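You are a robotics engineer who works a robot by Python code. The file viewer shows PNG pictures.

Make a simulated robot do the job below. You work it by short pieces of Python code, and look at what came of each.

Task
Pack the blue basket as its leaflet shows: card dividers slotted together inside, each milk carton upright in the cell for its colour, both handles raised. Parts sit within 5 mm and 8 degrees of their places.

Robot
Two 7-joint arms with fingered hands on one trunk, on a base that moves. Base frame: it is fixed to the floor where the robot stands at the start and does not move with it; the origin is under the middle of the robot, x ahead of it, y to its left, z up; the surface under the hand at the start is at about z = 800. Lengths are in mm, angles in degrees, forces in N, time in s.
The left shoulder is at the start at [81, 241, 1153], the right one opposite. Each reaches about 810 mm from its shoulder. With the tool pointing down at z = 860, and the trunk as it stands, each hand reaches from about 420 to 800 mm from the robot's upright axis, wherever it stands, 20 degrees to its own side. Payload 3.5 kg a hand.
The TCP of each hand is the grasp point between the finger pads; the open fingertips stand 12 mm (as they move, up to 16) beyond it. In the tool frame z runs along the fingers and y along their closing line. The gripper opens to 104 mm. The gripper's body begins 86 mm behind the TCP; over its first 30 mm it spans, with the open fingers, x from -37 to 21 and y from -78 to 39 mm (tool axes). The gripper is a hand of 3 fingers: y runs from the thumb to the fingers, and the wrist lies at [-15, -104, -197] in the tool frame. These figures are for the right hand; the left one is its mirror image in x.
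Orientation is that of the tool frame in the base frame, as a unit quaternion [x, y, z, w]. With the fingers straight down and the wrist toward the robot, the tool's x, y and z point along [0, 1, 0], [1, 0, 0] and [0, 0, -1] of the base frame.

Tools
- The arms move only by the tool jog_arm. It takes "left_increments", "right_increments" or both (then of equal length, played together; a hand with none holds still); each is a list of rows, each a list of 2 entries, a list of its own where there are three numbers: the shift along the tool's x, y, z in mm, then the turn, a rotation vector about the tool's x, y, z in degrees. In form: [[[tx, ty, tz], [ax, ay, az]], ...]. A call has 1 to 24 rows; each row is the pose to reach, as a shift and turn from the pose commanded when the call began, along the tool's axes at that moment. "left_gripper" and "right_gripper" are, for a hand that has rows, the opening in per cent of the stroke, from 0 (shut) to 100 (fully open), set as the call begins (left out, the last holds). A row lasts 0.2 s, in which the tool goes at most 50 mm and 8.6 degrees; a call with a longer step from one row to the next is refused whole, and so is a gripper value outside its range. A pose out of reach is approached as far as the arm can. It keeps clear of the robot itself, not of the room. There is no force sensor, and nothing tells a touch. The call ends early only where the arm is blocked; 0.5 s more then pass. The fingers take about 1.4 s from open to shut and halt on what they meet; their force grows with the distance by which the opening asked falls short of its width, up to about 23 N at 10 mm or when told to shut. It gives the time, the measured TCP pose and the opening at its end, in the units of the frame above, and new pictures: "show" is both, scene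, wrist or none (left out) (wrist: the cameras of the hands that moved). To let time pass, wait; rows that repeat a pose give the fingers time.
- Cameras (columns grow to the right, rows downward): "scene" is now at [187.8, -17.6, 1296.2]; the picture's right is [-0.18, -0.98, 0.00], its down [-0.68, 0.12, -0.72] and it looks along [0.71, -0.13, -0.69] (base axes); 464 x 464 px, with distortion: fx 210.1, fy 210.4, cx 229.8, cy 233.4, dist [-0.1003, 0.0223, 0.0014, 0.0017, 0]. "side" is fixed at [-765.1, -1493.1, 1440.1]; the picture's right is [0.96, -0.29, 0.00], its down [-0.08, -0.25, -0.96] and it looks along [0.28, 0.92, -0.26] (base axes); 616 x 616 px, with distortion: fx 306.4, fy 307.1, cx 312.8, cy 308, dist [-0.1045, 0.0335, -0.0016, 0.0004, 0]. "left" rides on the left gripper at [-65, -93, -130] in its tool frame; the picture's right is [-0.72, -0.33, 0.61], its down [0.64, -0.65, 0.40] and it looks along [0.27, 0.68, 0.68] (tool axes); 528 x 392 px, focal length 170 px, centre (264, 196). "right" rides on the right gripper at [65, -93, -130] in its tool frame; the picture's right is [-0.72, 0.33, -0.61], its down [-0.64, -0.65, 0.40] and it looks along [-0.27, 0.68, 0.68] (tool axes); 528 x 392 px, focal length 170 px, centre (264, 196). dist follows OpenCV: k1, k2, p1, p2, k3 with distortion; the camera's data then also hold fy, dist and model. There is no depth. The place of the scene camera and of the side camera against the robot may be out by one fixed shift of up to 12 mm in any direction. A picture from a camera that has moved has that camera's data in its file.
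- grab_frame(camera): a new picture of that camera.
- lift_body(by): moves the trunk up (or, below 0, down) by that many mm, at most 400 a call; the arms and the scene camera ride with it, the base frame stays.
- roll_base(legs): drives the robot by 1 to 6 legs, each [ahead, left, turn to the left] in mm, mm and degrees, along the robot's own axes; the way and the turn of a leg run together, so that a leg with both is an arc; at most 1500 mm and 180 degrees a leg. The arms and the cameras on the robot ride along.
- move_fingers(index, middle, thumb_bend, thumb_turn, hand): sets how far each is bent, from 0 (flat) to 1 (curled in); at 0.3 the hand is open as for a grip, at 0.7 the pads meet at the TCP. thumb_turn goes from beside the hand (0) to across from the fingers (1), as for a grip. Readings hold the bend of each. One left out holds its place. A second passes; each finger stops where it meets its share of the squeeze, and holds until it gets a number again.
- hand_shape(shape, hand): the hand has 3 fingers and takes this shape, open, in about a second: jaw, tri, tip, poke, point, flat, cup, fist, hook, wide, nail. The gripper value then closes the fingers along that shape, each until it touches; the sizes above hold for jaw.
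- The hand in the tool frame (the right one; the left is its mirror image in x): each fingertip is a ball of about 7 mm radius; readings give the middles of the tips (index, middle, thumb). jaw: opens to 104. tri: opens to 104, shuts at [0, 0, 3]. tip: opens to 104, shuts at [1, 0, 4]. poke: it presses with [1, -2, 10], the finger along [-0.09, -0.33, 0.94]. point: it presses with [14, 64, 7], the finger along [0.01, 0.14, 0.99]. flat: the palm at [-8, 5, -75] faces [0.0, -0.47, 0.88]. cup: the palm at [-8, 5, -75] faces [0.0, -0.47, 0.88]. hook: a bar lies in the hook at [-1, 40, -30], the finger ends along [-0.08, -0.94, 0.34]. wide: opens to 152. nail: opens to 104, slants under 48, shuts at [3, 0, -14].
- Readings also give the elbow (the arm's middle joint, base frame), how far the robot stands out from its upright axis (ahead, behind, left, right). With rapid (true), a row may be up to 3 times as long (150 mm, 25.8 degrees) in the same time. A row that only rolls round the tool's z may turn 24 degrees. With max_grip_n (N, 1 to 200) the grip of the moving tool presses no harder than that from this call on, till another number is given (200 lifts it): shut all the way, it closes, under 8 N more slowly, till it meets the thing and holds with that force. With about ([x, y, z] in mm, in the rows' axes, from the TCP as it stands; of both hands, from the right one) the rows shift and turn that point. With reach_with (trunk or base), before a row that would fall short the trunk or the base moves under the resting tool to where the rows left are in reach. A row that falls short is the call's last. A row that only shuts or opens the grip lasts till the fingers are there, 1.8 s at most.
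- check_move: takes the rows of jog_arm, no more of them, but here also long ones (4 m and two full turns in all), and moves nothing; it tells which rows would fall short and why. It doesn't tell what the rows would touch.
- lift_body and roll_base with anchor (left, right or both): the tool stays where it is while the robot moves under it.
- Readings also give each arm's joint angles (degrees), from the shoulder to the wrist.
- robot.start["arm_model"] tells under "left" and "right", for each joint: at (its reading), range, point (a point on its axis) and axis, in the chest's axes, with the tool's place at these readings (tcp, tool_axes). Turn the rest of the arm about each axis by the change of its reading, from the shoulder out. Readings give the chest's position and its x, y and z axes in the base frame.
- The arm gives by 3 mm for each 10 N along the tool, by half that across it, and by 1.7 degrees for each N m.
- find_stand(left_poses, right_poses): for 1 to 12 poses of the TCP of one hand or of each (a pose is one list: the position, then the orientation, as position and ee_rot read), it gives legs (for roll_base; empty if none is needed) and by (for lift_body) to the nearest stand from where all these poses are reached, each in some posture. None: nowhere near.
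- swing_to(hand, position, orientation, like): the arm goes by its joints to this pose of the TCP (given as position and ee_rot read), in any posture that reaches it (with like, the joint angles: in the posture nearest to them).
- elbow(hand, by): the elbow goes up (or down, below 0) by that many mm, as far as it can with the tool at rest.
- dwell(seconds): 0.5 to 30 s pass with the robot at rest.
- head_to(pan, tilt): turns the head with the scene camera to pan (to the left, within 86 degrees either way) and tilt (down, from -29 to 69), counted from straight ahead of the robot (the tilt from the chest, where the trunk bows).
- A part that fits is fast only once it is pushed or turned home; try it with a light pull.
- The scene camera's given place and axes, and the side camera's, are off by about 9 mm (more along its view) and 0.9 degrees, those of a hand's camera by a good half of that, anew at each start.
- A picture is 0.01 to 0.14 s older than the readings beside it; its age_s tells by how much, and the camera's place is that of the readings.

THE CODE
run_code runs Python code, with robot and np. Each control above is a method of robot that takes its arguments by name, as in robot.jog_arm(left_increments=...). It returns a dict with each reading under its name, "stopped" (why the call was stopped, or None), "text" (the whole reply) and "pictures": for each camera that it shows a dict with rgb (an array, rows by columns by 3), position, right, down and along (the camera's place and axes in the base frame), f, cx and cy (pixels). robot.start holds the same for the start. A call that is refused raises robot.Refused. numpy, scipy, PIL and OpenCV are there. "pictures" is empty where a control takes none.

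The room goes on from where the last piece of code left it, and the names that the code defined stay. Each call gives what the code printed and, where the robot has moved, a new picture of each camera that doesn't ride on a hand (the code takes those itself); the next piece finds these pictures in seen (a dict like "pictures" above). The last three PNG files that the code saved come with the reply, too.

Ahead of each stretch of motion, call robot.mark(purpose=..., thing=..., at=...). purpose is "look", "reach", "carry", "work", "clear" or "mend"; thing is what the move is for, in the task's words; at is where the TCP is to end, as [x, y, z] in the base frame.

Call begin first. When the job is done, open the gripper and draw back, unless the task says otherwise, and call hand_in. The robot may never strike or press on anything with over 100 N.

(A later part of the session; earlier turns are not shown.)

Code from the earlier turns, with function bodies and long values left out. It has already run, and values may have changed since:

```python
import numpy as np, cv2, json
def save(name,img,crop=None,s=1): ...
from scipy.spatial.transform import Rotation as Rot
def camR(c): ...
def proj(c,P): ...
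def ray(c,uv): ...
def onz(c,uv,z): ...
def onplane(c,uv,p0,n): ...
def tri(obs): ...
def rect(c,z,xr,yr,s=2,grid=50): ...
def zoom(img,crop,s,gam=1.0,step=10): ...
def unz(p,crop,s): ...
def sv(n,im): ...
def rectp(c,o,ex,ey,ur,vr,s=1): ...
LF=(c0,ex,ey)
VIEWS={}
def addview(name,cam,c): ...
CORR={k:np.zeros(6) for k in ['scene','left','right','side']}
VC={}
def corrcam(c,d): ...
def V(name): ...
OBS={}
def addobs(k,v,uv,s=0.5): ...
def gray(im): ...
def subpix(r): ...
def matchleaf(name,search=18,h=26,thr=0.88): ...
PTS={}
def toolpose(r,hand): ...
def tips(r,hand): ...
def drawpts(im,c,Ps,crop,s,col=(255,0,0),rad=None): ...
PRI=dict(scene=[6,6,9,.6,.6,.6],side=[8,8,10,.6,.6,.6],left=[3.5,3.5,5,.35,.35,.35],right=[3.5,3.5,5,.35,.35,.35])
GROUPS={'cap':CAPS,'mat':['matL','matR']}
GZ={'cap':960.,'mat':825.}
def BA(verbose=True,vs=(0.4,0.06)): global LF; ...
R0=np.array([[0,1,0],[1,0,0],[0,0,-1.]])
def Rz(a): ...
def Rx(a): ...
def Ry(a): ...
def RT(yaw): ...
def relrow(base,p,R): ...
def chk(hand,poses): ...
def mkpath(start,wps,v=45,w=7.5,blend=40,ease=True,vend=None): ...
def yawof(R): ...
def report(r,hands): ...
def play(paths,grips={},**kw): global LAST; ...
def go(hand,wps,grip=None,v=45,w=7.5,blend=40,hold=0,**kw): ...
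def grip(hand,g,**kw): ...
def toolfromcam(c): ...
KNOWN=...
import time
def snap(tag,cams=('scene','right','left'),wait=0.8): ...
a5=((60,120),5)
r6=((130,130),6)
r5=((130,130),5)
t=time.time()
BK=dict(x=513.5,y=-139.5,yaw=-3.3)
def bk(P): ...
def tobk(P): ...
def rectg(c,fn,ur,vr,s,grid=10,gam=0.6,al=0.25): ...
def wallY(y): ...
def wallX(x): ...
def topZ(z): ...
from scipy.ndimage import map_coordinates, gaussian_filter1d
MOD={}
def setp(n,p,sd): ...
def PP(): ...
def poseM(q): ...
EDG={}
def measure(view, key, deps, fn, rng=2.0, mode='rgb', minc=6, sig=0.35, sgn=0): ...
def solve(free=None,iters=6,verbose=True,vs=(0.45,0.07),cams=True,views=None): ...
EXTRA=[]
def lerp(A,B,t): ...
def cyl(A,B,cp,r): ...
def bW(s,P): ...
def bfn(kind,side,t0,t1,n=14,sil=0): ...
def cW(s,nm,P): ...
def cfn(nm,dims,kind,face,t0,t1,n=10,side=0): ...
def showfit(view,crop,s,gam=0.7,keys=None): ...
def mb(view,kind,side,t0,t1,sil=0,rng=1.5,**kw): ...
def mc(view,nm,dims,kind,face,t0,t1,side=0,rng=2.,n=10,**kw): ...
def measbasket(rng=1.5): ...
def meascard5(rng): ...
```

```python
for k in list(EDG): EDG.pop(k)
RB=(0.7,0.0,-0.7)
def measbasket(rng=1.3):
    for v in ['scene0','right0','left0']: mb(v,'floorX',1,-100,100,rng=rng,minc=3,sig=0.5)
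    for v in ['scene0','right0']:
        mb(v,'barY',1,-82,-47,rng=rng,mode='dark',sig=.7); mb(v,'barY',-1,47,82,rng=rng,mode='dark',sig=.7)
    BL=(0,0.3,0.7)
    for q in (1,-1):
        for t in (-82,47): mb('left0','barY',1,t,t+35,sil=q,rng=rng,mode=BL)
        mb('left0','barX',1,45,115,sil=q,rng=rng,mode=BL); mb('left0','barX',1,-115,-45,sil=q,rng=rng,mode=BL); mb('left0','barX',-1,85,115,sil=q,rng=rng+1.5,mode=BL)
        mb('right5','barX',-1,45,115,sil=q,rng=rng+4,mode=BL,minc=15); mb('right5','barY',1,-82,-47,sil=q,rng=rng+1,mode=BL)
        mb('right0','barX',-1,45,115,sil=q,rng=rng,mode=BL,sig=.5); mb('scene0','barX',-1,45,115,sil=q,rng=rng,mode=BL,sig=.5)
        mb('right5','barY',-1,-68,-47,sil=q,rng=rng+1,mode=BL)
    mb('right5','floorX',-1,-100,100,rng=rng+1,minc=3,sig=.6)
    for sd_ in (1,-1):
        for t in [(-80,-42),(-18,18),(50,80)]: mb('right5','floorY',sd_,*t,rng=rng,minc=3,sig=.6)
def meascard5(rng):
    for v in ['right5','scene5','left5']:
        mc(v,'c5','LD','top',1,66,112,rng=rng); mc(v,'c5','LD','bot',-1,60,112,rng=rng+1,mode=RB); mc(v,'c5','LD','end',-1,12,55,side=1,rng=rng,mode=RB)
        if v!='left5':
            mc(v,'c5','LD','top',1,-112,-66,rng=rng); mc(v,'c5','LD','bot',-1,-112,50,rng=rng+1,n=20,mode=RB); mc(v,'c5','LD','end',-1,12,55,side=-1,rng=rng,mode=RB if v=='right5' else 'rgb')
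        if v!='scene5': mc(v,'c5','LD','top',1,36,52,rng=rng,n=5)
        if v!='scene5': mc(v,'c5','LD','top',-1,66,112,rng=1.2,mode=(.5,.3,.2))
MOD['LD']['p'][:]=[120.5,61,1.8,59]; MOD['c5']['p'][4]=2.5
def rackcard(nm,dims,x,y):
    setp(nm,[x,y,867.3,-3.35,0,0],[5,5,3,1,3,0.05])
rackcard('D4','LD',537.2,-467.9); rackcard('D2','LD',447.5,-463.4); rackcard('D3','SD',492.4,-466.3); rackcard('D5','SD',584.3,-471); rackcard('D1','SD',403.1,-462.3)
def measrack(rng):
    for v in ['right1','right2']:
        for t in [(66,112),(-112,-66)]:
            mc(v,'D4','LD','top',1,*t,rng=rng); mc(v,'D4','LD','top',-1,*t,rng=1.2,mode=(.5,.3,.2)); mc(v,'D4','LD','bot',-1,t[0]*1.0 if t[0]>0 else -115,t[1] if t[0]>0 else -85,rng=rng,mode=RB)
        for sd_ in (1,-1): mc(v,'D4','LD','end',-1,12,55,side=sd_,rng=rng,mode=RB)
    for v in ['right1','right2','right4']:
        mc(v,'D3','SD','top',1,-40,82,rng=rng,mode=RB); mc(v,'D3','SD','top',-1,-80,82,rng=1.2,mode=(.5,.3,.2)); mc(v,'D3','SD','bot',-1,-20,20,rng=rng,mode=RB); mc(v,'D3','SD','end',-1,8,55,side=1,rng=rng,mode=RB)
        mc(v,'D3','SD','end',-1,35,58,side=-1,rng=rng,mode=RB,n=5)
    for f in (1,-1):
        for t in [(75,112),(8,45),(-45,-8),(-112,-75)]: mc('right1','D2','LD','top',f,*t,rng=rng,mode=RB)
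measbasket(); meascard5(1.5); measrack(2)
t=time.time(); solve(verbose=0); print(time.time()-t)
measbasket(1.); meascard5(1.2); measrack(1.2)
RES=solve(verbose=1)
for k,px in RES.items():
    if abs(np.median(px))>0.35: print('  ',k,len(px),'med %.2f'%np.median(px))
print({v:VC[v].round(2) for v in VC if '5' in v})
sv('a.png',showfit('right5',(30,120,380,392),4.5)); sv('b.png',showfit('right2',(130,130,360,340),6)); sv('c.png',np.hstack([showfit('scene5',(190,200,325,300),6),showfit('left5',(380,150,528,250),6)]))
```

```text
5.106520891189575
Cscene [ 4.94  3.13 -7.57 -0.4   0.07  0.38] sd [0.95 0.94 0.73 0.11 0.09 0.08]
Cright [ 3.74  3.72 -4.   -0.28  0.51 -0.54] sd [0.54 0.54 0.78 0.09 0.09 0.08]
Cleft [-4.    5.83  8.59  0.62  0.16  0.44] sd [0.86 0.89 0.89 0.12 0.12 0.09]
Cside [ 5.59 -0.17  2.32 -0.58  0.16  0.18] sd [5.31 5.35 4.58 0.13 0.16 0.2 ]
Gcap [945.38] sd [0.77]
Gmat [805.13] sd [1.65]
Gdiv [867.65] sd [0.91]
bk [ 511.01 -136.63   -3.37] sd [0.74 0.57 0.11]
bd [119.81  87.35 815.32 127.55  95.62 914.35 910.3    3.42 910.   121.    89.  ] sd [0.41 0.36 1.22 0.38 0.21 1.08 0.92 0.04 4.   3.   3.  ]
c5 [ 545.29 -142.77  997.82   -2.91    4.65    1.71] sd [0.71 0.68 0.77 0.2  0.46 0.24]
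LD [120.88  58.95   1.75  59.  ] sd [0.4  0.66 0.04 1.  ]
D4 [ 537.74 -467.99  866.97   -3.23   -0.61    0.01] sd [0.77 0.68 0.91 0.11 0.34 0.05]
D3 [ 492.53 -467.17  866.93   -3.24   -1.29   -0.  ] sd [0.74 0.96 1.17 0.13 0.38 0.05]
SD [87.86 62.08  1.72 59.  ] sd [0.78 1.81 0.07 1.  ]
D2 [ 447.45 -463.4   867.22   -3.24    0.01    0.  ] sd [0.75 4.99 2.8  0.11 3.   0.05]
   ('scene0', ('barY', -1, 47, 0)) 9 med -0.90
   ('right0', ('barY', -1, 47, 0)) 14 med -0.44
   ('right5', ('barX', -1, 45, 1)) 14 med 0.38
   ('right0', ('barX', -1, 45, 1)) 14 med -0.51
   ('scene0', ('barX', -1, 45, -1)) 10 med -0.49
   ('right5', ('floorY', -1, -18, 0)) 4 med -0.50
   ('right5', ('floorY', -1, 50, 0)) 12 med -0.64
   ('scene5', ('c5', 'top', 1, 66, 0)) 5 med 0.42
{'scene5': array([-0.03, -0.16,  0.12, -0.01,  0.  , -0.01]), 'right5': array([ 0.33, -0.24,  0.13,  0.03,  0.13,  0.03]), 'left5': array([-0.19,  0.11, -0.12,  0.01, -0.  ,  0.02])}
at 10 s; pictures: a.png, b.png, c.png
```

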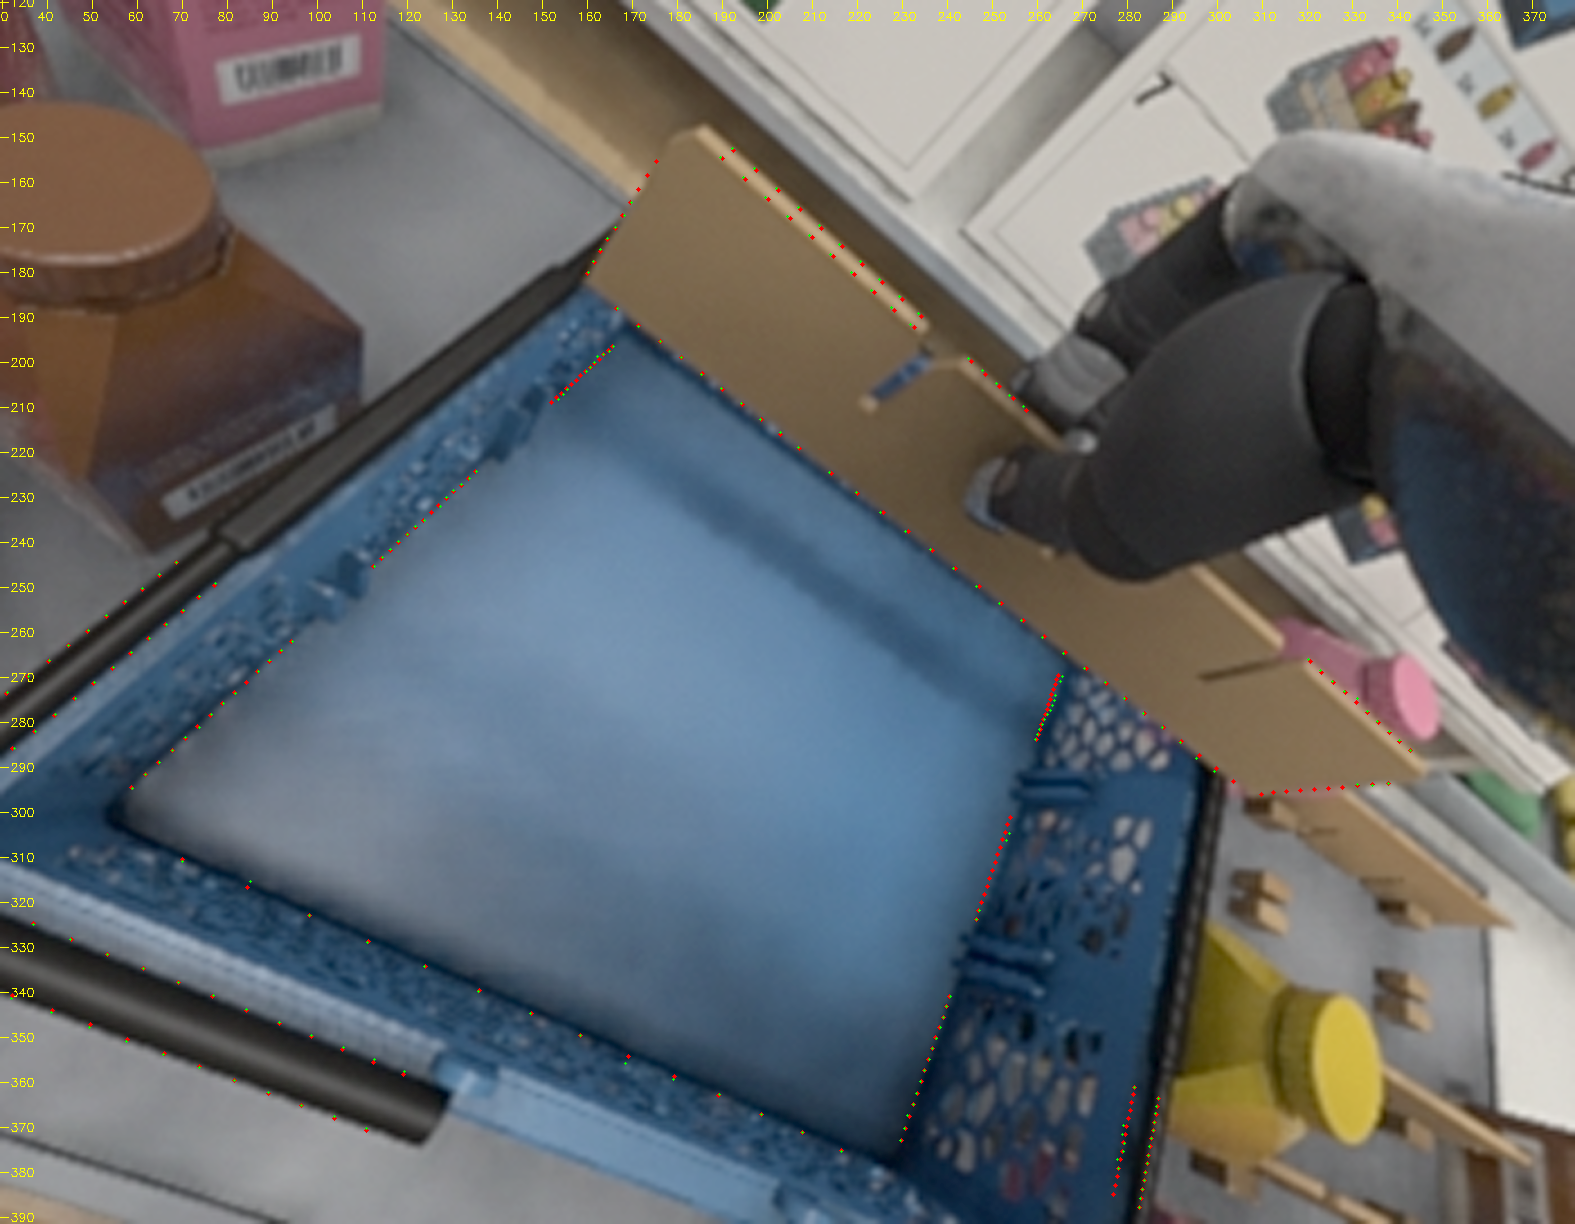

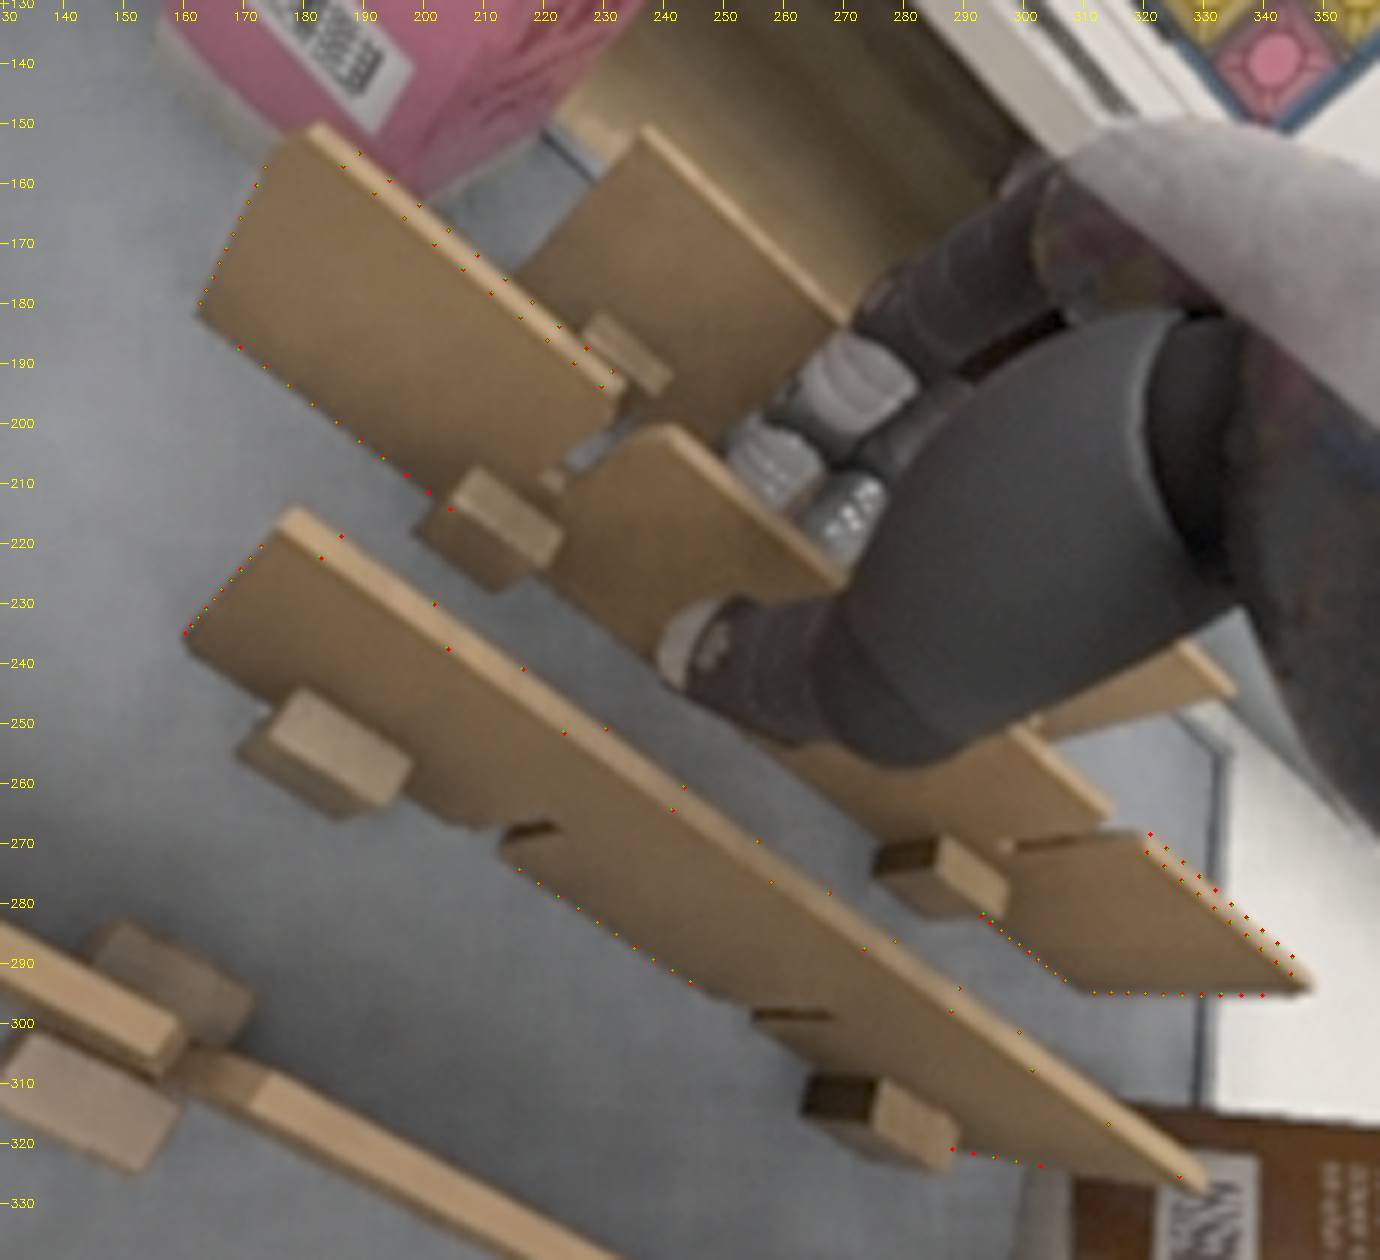

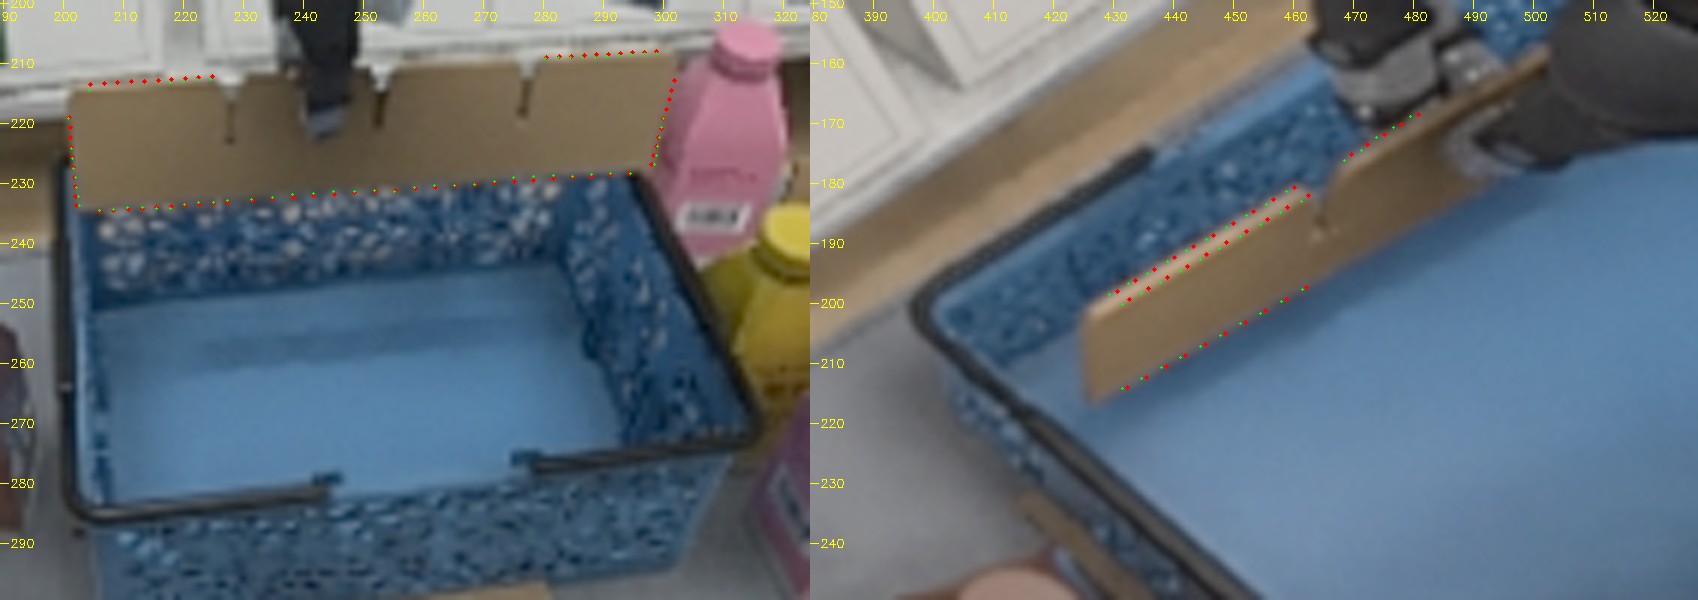

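```python
def cardplane(nm,face=-1.75): return lambda U,W: cW(PP(),nm,np.stack([np.full_like(U,face),U,W],-1))
sv('a.png',np.vstack([rectg(V(v),cardplane(nm),(130,-130),(10,-70),5.5,10,0.8,0.15) for v,nm in [('right2','D4'),('right5','c5'),('scene5','c5'),('left5','c5')]]))
BK.update(x=MOD['bk']['p'][0],y=MOD['bk']['p'][1],yaw=MOD['bk']['p'][2])
sv('b.png',np.vstack([np.hstack([rectg(V(v),topZ(912),(y0,y0-40),(100,-100),5,10) for v,y0 in [('right5',140),('left0',140),('right0',140),('scene0',140),('right5',-100),('right0',-100),('scene0',-100)]])]))
sv('c.png',np.vstack([rectg(V(v),cardplane(nm),(100,-100),(10,-70),6,10,0.8,0.15) for v,nm in [('right2','D3'),('right1','D5'),('right4','D5')]]))
```

```text
at 10 s; pictures: a.png, b.png, c.png
```

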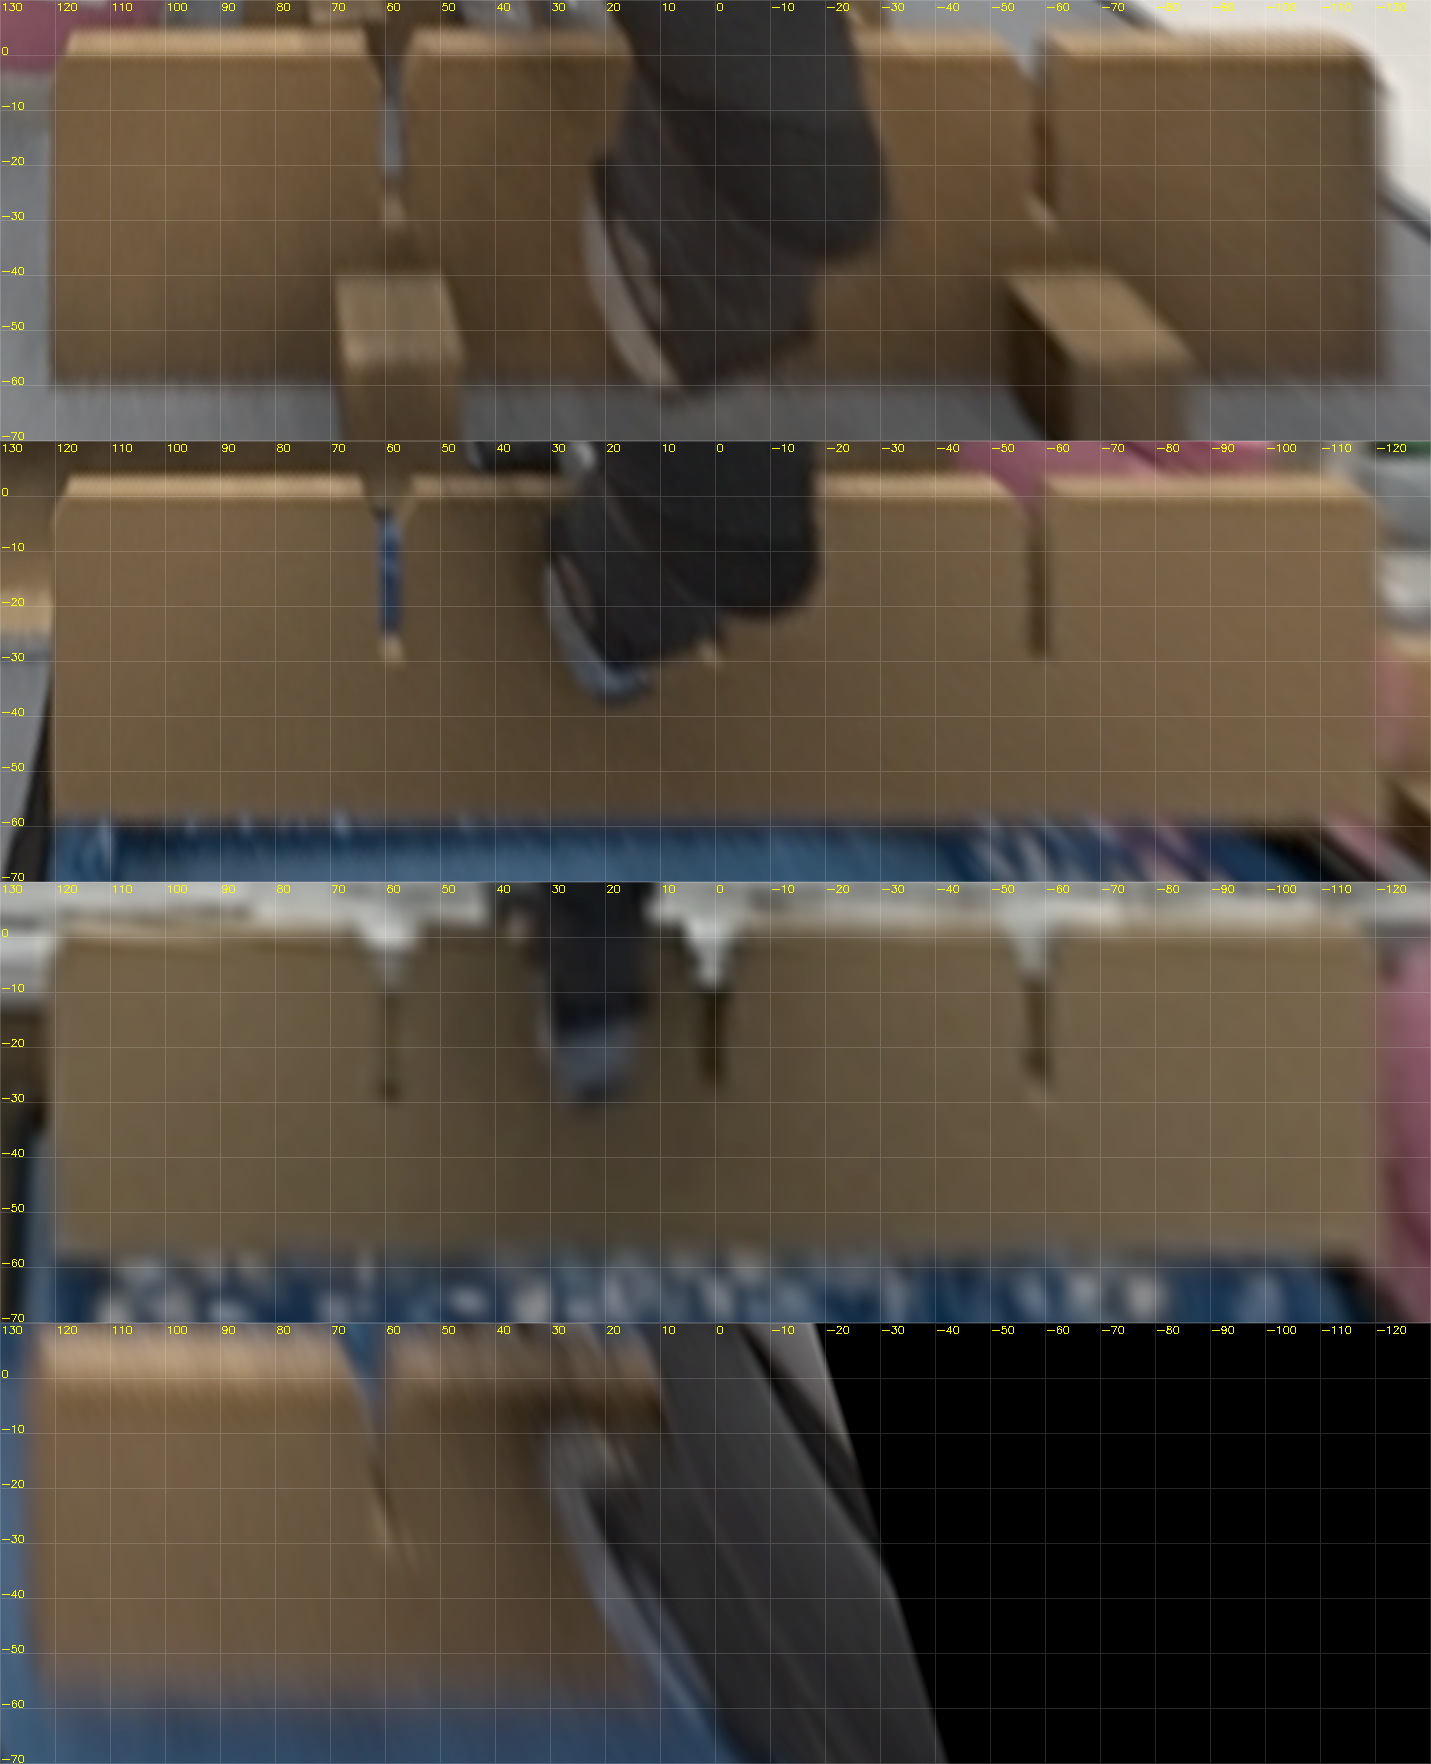

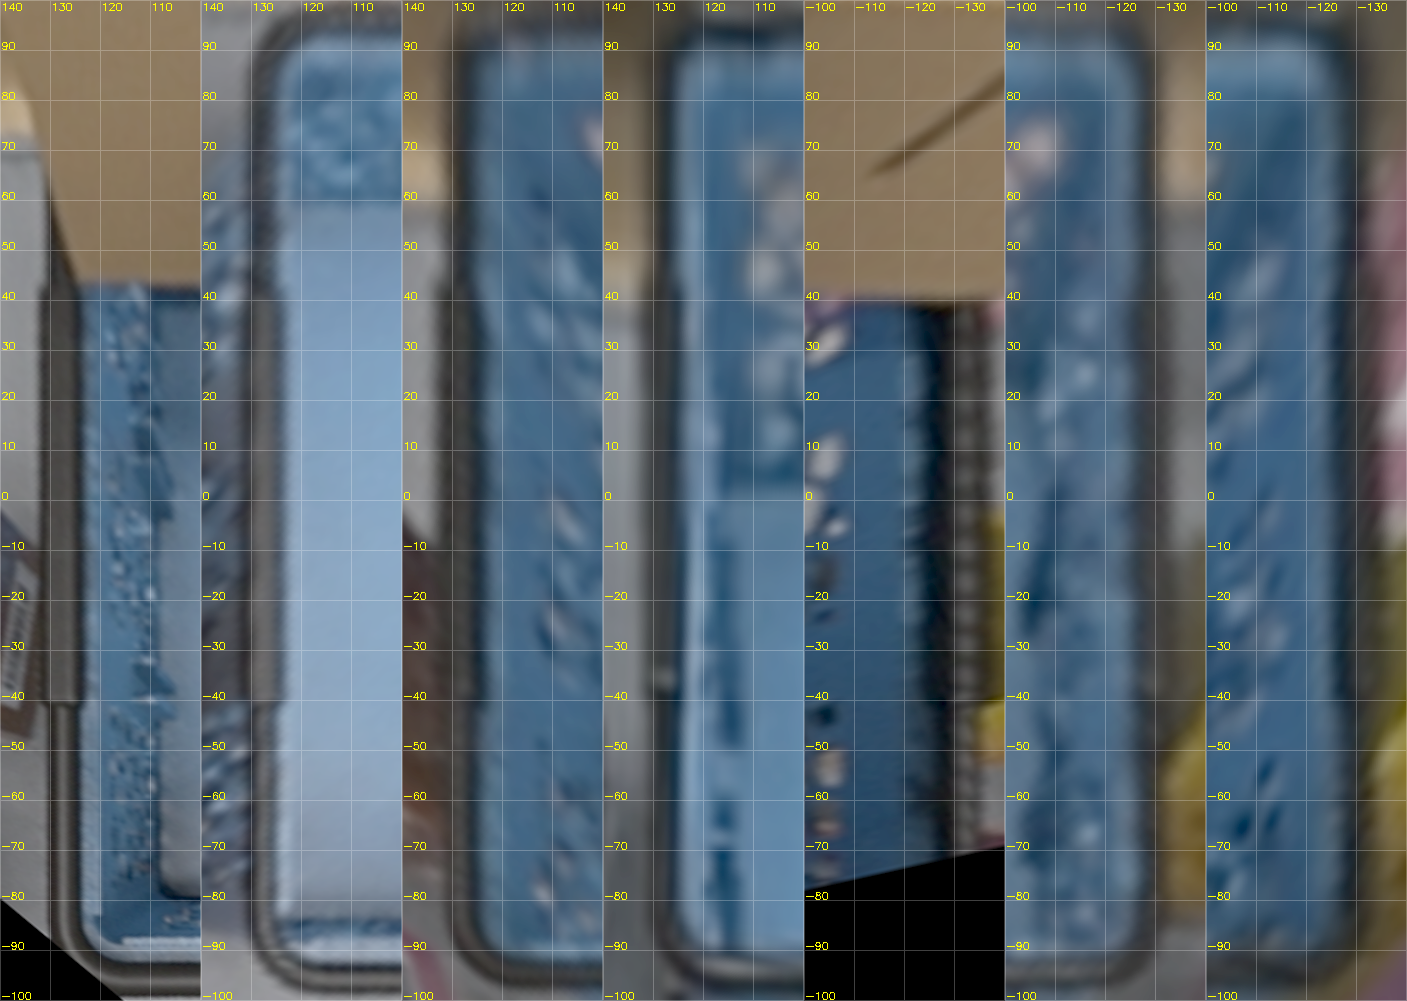

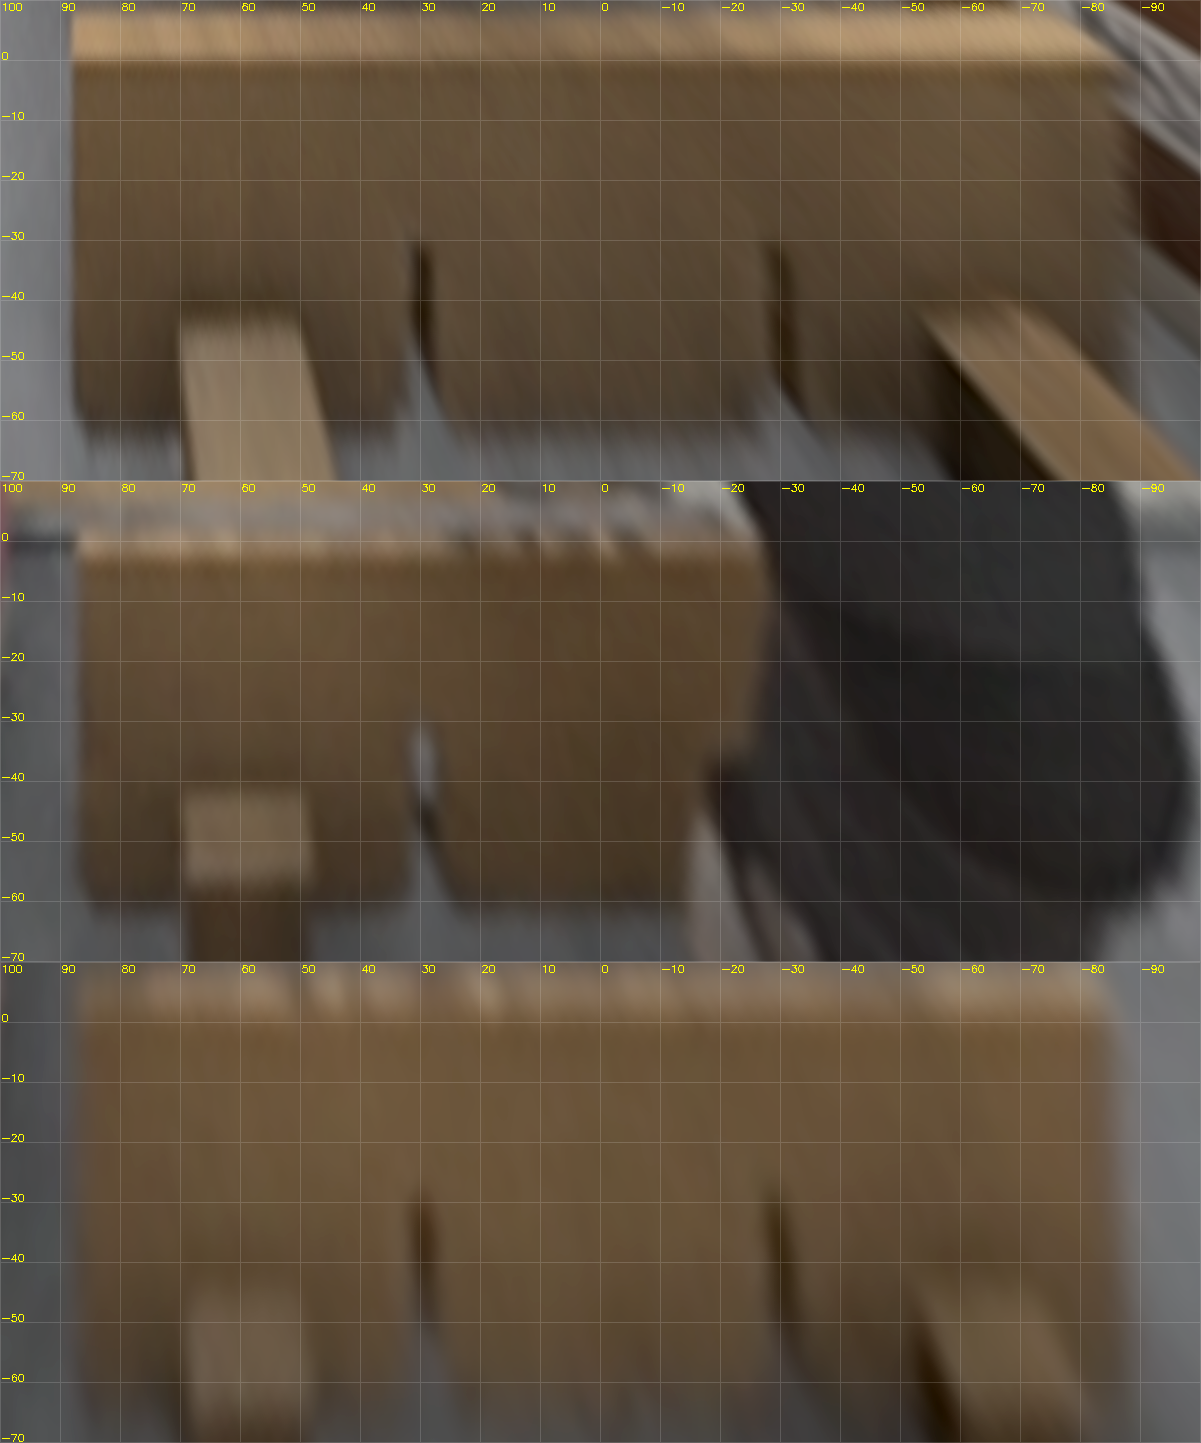

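```python
def cfn(nm,dims,kind,face,t0,t1,n=10,side=0,dy=0):
    tt=np.linspace(t0,t1,n)
    def fn(s,cp):
        L,Hc,t,pt=s[dims]
        if kind=='top': A,B=lerp([face*t,0,0],[face*t,1,0],tt)
        if kind=='bot': A,B=lerp([face*t,0,-Hc],[face*t,1,-Hc],tt)
        if kind=='end': A,B=lerp([face*t,side*L,0],[face*t,side*L,-1],tt)
        if kind=='slot': A,B=lerp([face*t,side*pt+dy*s['sw'][0],0],[face*t,side*pt+dy*s['sw'][0],-1],tt)
        return cW(s,nm,A),cW(s,nm,B)
    return fn
setp('sw',[2.1],[0.3])
def mc(view,nm,dims,kind,face,t0,t1,side=0,rng=2.,n=10,dy=0,**kw): measure(view,(nm,kind,face,t0,side,dy),[nm,dims,'sw'],cfn(nm,dims,kind,face,t0,t1,n=n,side=side,dy=dy),rng=rng,**kw)
def dropobj(nm):
    for k in [k for k in EDG if nm in EDG[k]['deps']]: EDG.pop(k)
LUM=(.4,.45,.15)
def faces(view,nm,dims):
    p,R=poseM(MOD[nm]['p']); c=(np.array(V(view)['position'])-p)@R; L=MOD[dims]['p'][0]
    f=-1 if c[0]<0 else 1
    return c,f,{s_:(f if c[1]*s_<L else -f) for s_ in (1,-1)}
def measlong(nm,tag,rng,left=True,hide=()):
    dropobj(nm)
    for cam in ['right','scene']+(['left'] if left else []):
        v=cam+tag; c,f,ef=faces(v,nm,'LD')
        def M(name,*a,**k):
            if (cam,name) not in hide: mc(v,nm,'LD',*a,**k)
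        M('topL','top',-f,66,112,rng=rng); M('botL','bot',f,60,112,rng=rng+.5,mode=RB if cam!='right' else 'rgb'); M('endL','end',ef[1],12,55,side=1,rng=rng)
        if cam!='left':
            M('topR','top',-f,-112,-66,rng=rng); M('botR','bot',f,-112,50,rng=rng+.5,n=20,mode=RB if cam!='right' else 'rgb'); M('endR','end',ef[-1],12,55,side=-1,rng=rng)
        if cam!='scene':
            M('topM','top',-f,36,52,rng=rng,n=5); M('topn','top',f,66,112,rng=1.2,mode=LUM)
        if cam=='scene':
            for s_ in (1,0,-1): M('slot%d'%s_,'slot',f,12,26,side=s_,rng=1.2,mode='dark',n=4,minc=4)
        if cam=='right':
            M('slotR','slot',f,10,25,side=-1,rng=1.2,mode='dark',n=6,minc=4)
            for dy in (1,-1): M('slotL','slot',f,10,22,side=1,dy=dy,rng=1.2,n=4)
for nm in ['D4','D2','D3']: dropobj(nm)
measrack(1.2)
for v in ['right1','right2']:
    mc(v,'D4','LD','slot',-1,10,25,side=-1,rng=1.2,mode='dark',n=6,minc=4)
MOD['LD']['p0'][:]=[120.5,60,1.75,59]; MOD['LD']['sd'][:]=[1.5,1,.2,.5]
for i in range(2):
    measlong('c5','5',1.5 if i==0 else 1.1); RES=solve(verbose=i)
for k,px in RES.items():
    if abs(np.median(px))>0.3: print('  ',k,len(px),'med %.2f'%np.median(px))
def cardinfo(nm,dims='LD'):
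    BK.update(x=MOD['bk']['p'][0],y=MOD['bk']['p'][1],yaw=MOD['bk']['p'][2]); L,Hc=MOD[dims]['p'][:2]
    print(nm,'corners in basket frame: TL,TR,BL,BR\n',tobk(cW(PP(),nm,[[0,L,0],[0,-L,0],[0,L,-Hc],[0,-L,-Hc]])).round(1))
cardinfo('c5')
sv('a.png',np.vstack([np.hstack([rectg(V('right5'),wallY(-117),(60,-60),(875,805),7,5),rectg(V('right5'),topZ(861),(130,110),(60,-60),4.09,5)[:491]]),]))
```

```text
Cscene [ 4.91  3.25 -7.57 -0.39  0.08  0.37] sd [0.91 0.92 0.72 0.11 0.09 0.08]
Cright [ 3.6   3.67 -4.02 -0.29  0.54 -0.54] sd [0.53 0.53 0.77 0.09 0.09 0.08]
Cleft [-4.    5.47  8.67  0.58  0.17  0.44] sd [0.84 0.87 0.89 0.12 0.11 0.09]
Cside [ 5.37 -0.34  2.08 -0.59  0.16  0.18] sd [5.31 5.35 4.58 0.13 0.16 0.19]
Gcap [945.37] sd [0.76]
Gmat [805.25] sd [1.65]
Gdiv [867.82] sd [0.9]
bk [ 511.   -136.41   -3.38] sd [0.73 0.56 0.11]
bd [119.63  87.28 815.63 127.33  95.6  914.36 910.61   3.42 910.   121.    89.  ] sd [0.41 0.36 1.21 0.37 0.21 1.06 0.9  0.04 4.   3.   3.  ]
D4 [ 537.4  -468.41  867.51   -3.21   -1.01    0.02] sd [0.75 0.64 0.85 0.11 0.28 0.05]
LD [121.14  59.55   1.75  58.98] sd [0.29 0.5  0.04 0.2 ]
sw [1.73] sd [0.12]
D3 [ 492.47 -467.08  867.21   -3.26   -1.3    -0.  ] sd [0.74 0.96 1.15 0.13 0.38 0.05]
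SD [87.76 61.97  1.72 59.  ] sd [0.77 1.81 0.07 1.  ]
D2 [ 447.44 -463.4   867.23   -3.26    0.01    0.  ] sd [0.74 4.99 2.79 0.11 3.   0.05]
c5 [ 545.48 -142.56  997.5    -3.17    4.53    1.4 ] sd [0.7  0.52 0.74 0.13 0.35 0.15]
   ('scene0', ('barY', -1, 47, 0)) 9 med -0.99
   ('right0', ('barY', -1, 47, 0)) 14 med -0.56
   ('right5', ('barX', -1, 45, 1)) 14 med 0.36
   ('right0', ('barX', -1, 45, 1)) 14 med -0.49
   ('scene0', ('barX', -1, 45, -1)) 10 med -0.45
   ('right5', ('floorY', -1, -18, 0)) 4 med -0.54
   ('right5', ('floorY', -1, 50, 0)) 12 med -0.68
   ('scene5', ('c5', 'top', 1, 66, 0, 0)) 4 med 0.36
   ('scene5', ('c5', 'bot', -1, 60, 0, 0)) 10 med -0.34
   ('scene5', ('c5', 'top', 1, -112, 0, 0)) 10 med 0.32
   ('scene5', ('c5', 'bot', -1, -112, 0, 0)) 20 med -0.37
c5 corners in basket frame: TL,TR,BL,BR
 [[  34.6  117.  1000.4]
 [  35.  -125.2  994.6]
 [  29.9  118.4  941.1]
 [  30.3 -123.8  935.2]]
at 10 s; pictures: a.png
```

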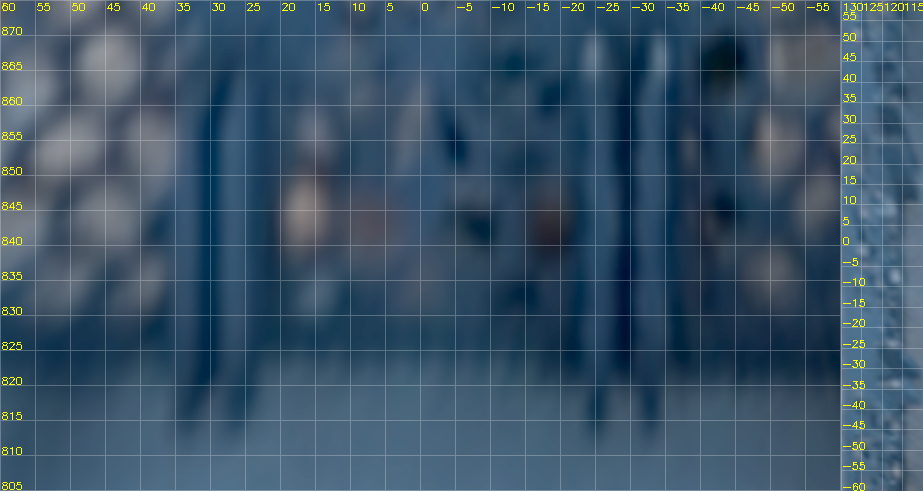

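```python
def toolV(view):
    c=VIEWS[view]; c2=corrcam(c,VC.get(view,np.zeros(6))); return toolfromcam(c2)
def inhand(nm,view):
    p,R=toolV(view); q,Q=poseM(MOD[nm]['p']); return R.T@(q-p),R.T@Q
def q6(p,R): return np.r_[p,Rot.from_matrix(R).as_euler('ZYX',degrees=True)]
def predict(view,ih): p,R=toolV(view); return q6(p+R@ih[0],R@ih[1])
def ihstr(ih): return q6(R0@ih[0],R0@ih[1]).round(2)
ih5=inhand('c5','right5'); print('5',ihstr(ih5))
setp('c4',predict('right4',ih5),[10,10,10,3,6,3]); setp('c3',predict('right3',ih5),[10,10,10,3,6,3])
for i in range(3):
    measlong('c4','4',[3,1.5,1.1][i],left=False); solve(free=['c4'],cams=False,verbose=i==2)
print('4',ihstr(inhand('c4','right4')))
VIEWS['scene3']=VIEWS['scene2']
for i in range(3):
    measlong('c3','3',[3,1.5,1.1][i],left=False,hide=[('right','botR')]); [EDG.pop(k) for k in list(EDG) if k[0]=='scene3']; mc('right3','c3','LD','bot',-1,-115,-85,rng=1.5); mc('right3','c3','LD','bot',-1,0,35,rng=1.5); solve(free=['c3'],cams=False,verbose=i==2)
print('3',ihstr(inhand('c3','right3')))
del VIEWS['scene3']
sv('a.png',np.hstack([showfit('right4',(150,135,360,310),4,keys=['c4']),showfit('right5',(150,135,360,310),4,keys=['c5'])]))
sv('b.png',np.vstack([showfit('scene4',(320,175,435,215),12,keys=['c4']),showfit('scene5',(195,200,310,240),12,keys=['c5'])]))
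```

```text
5 [  1.92 -24.06  12.5    0.34   4.61   1.47]
c4 [ 540.37 -469.35 1040.95   -3.96    4.18    1.13] sd [0.18 0.12 0.23 0.08 0.21 0.12]
4 [  1.58 -24.28  13.02  -0.5    4.15   1.15]
c3 [ 540.33 -468.41  867.97   -3.23    2.9    -0.07] sd [0.21 0.15 0.28 0.1  0.19 0.15]
3 [  1.61 -23.58  12.83  -0.24   2.81   0.05]
at 10 s; pictures: a.png, b.png
```

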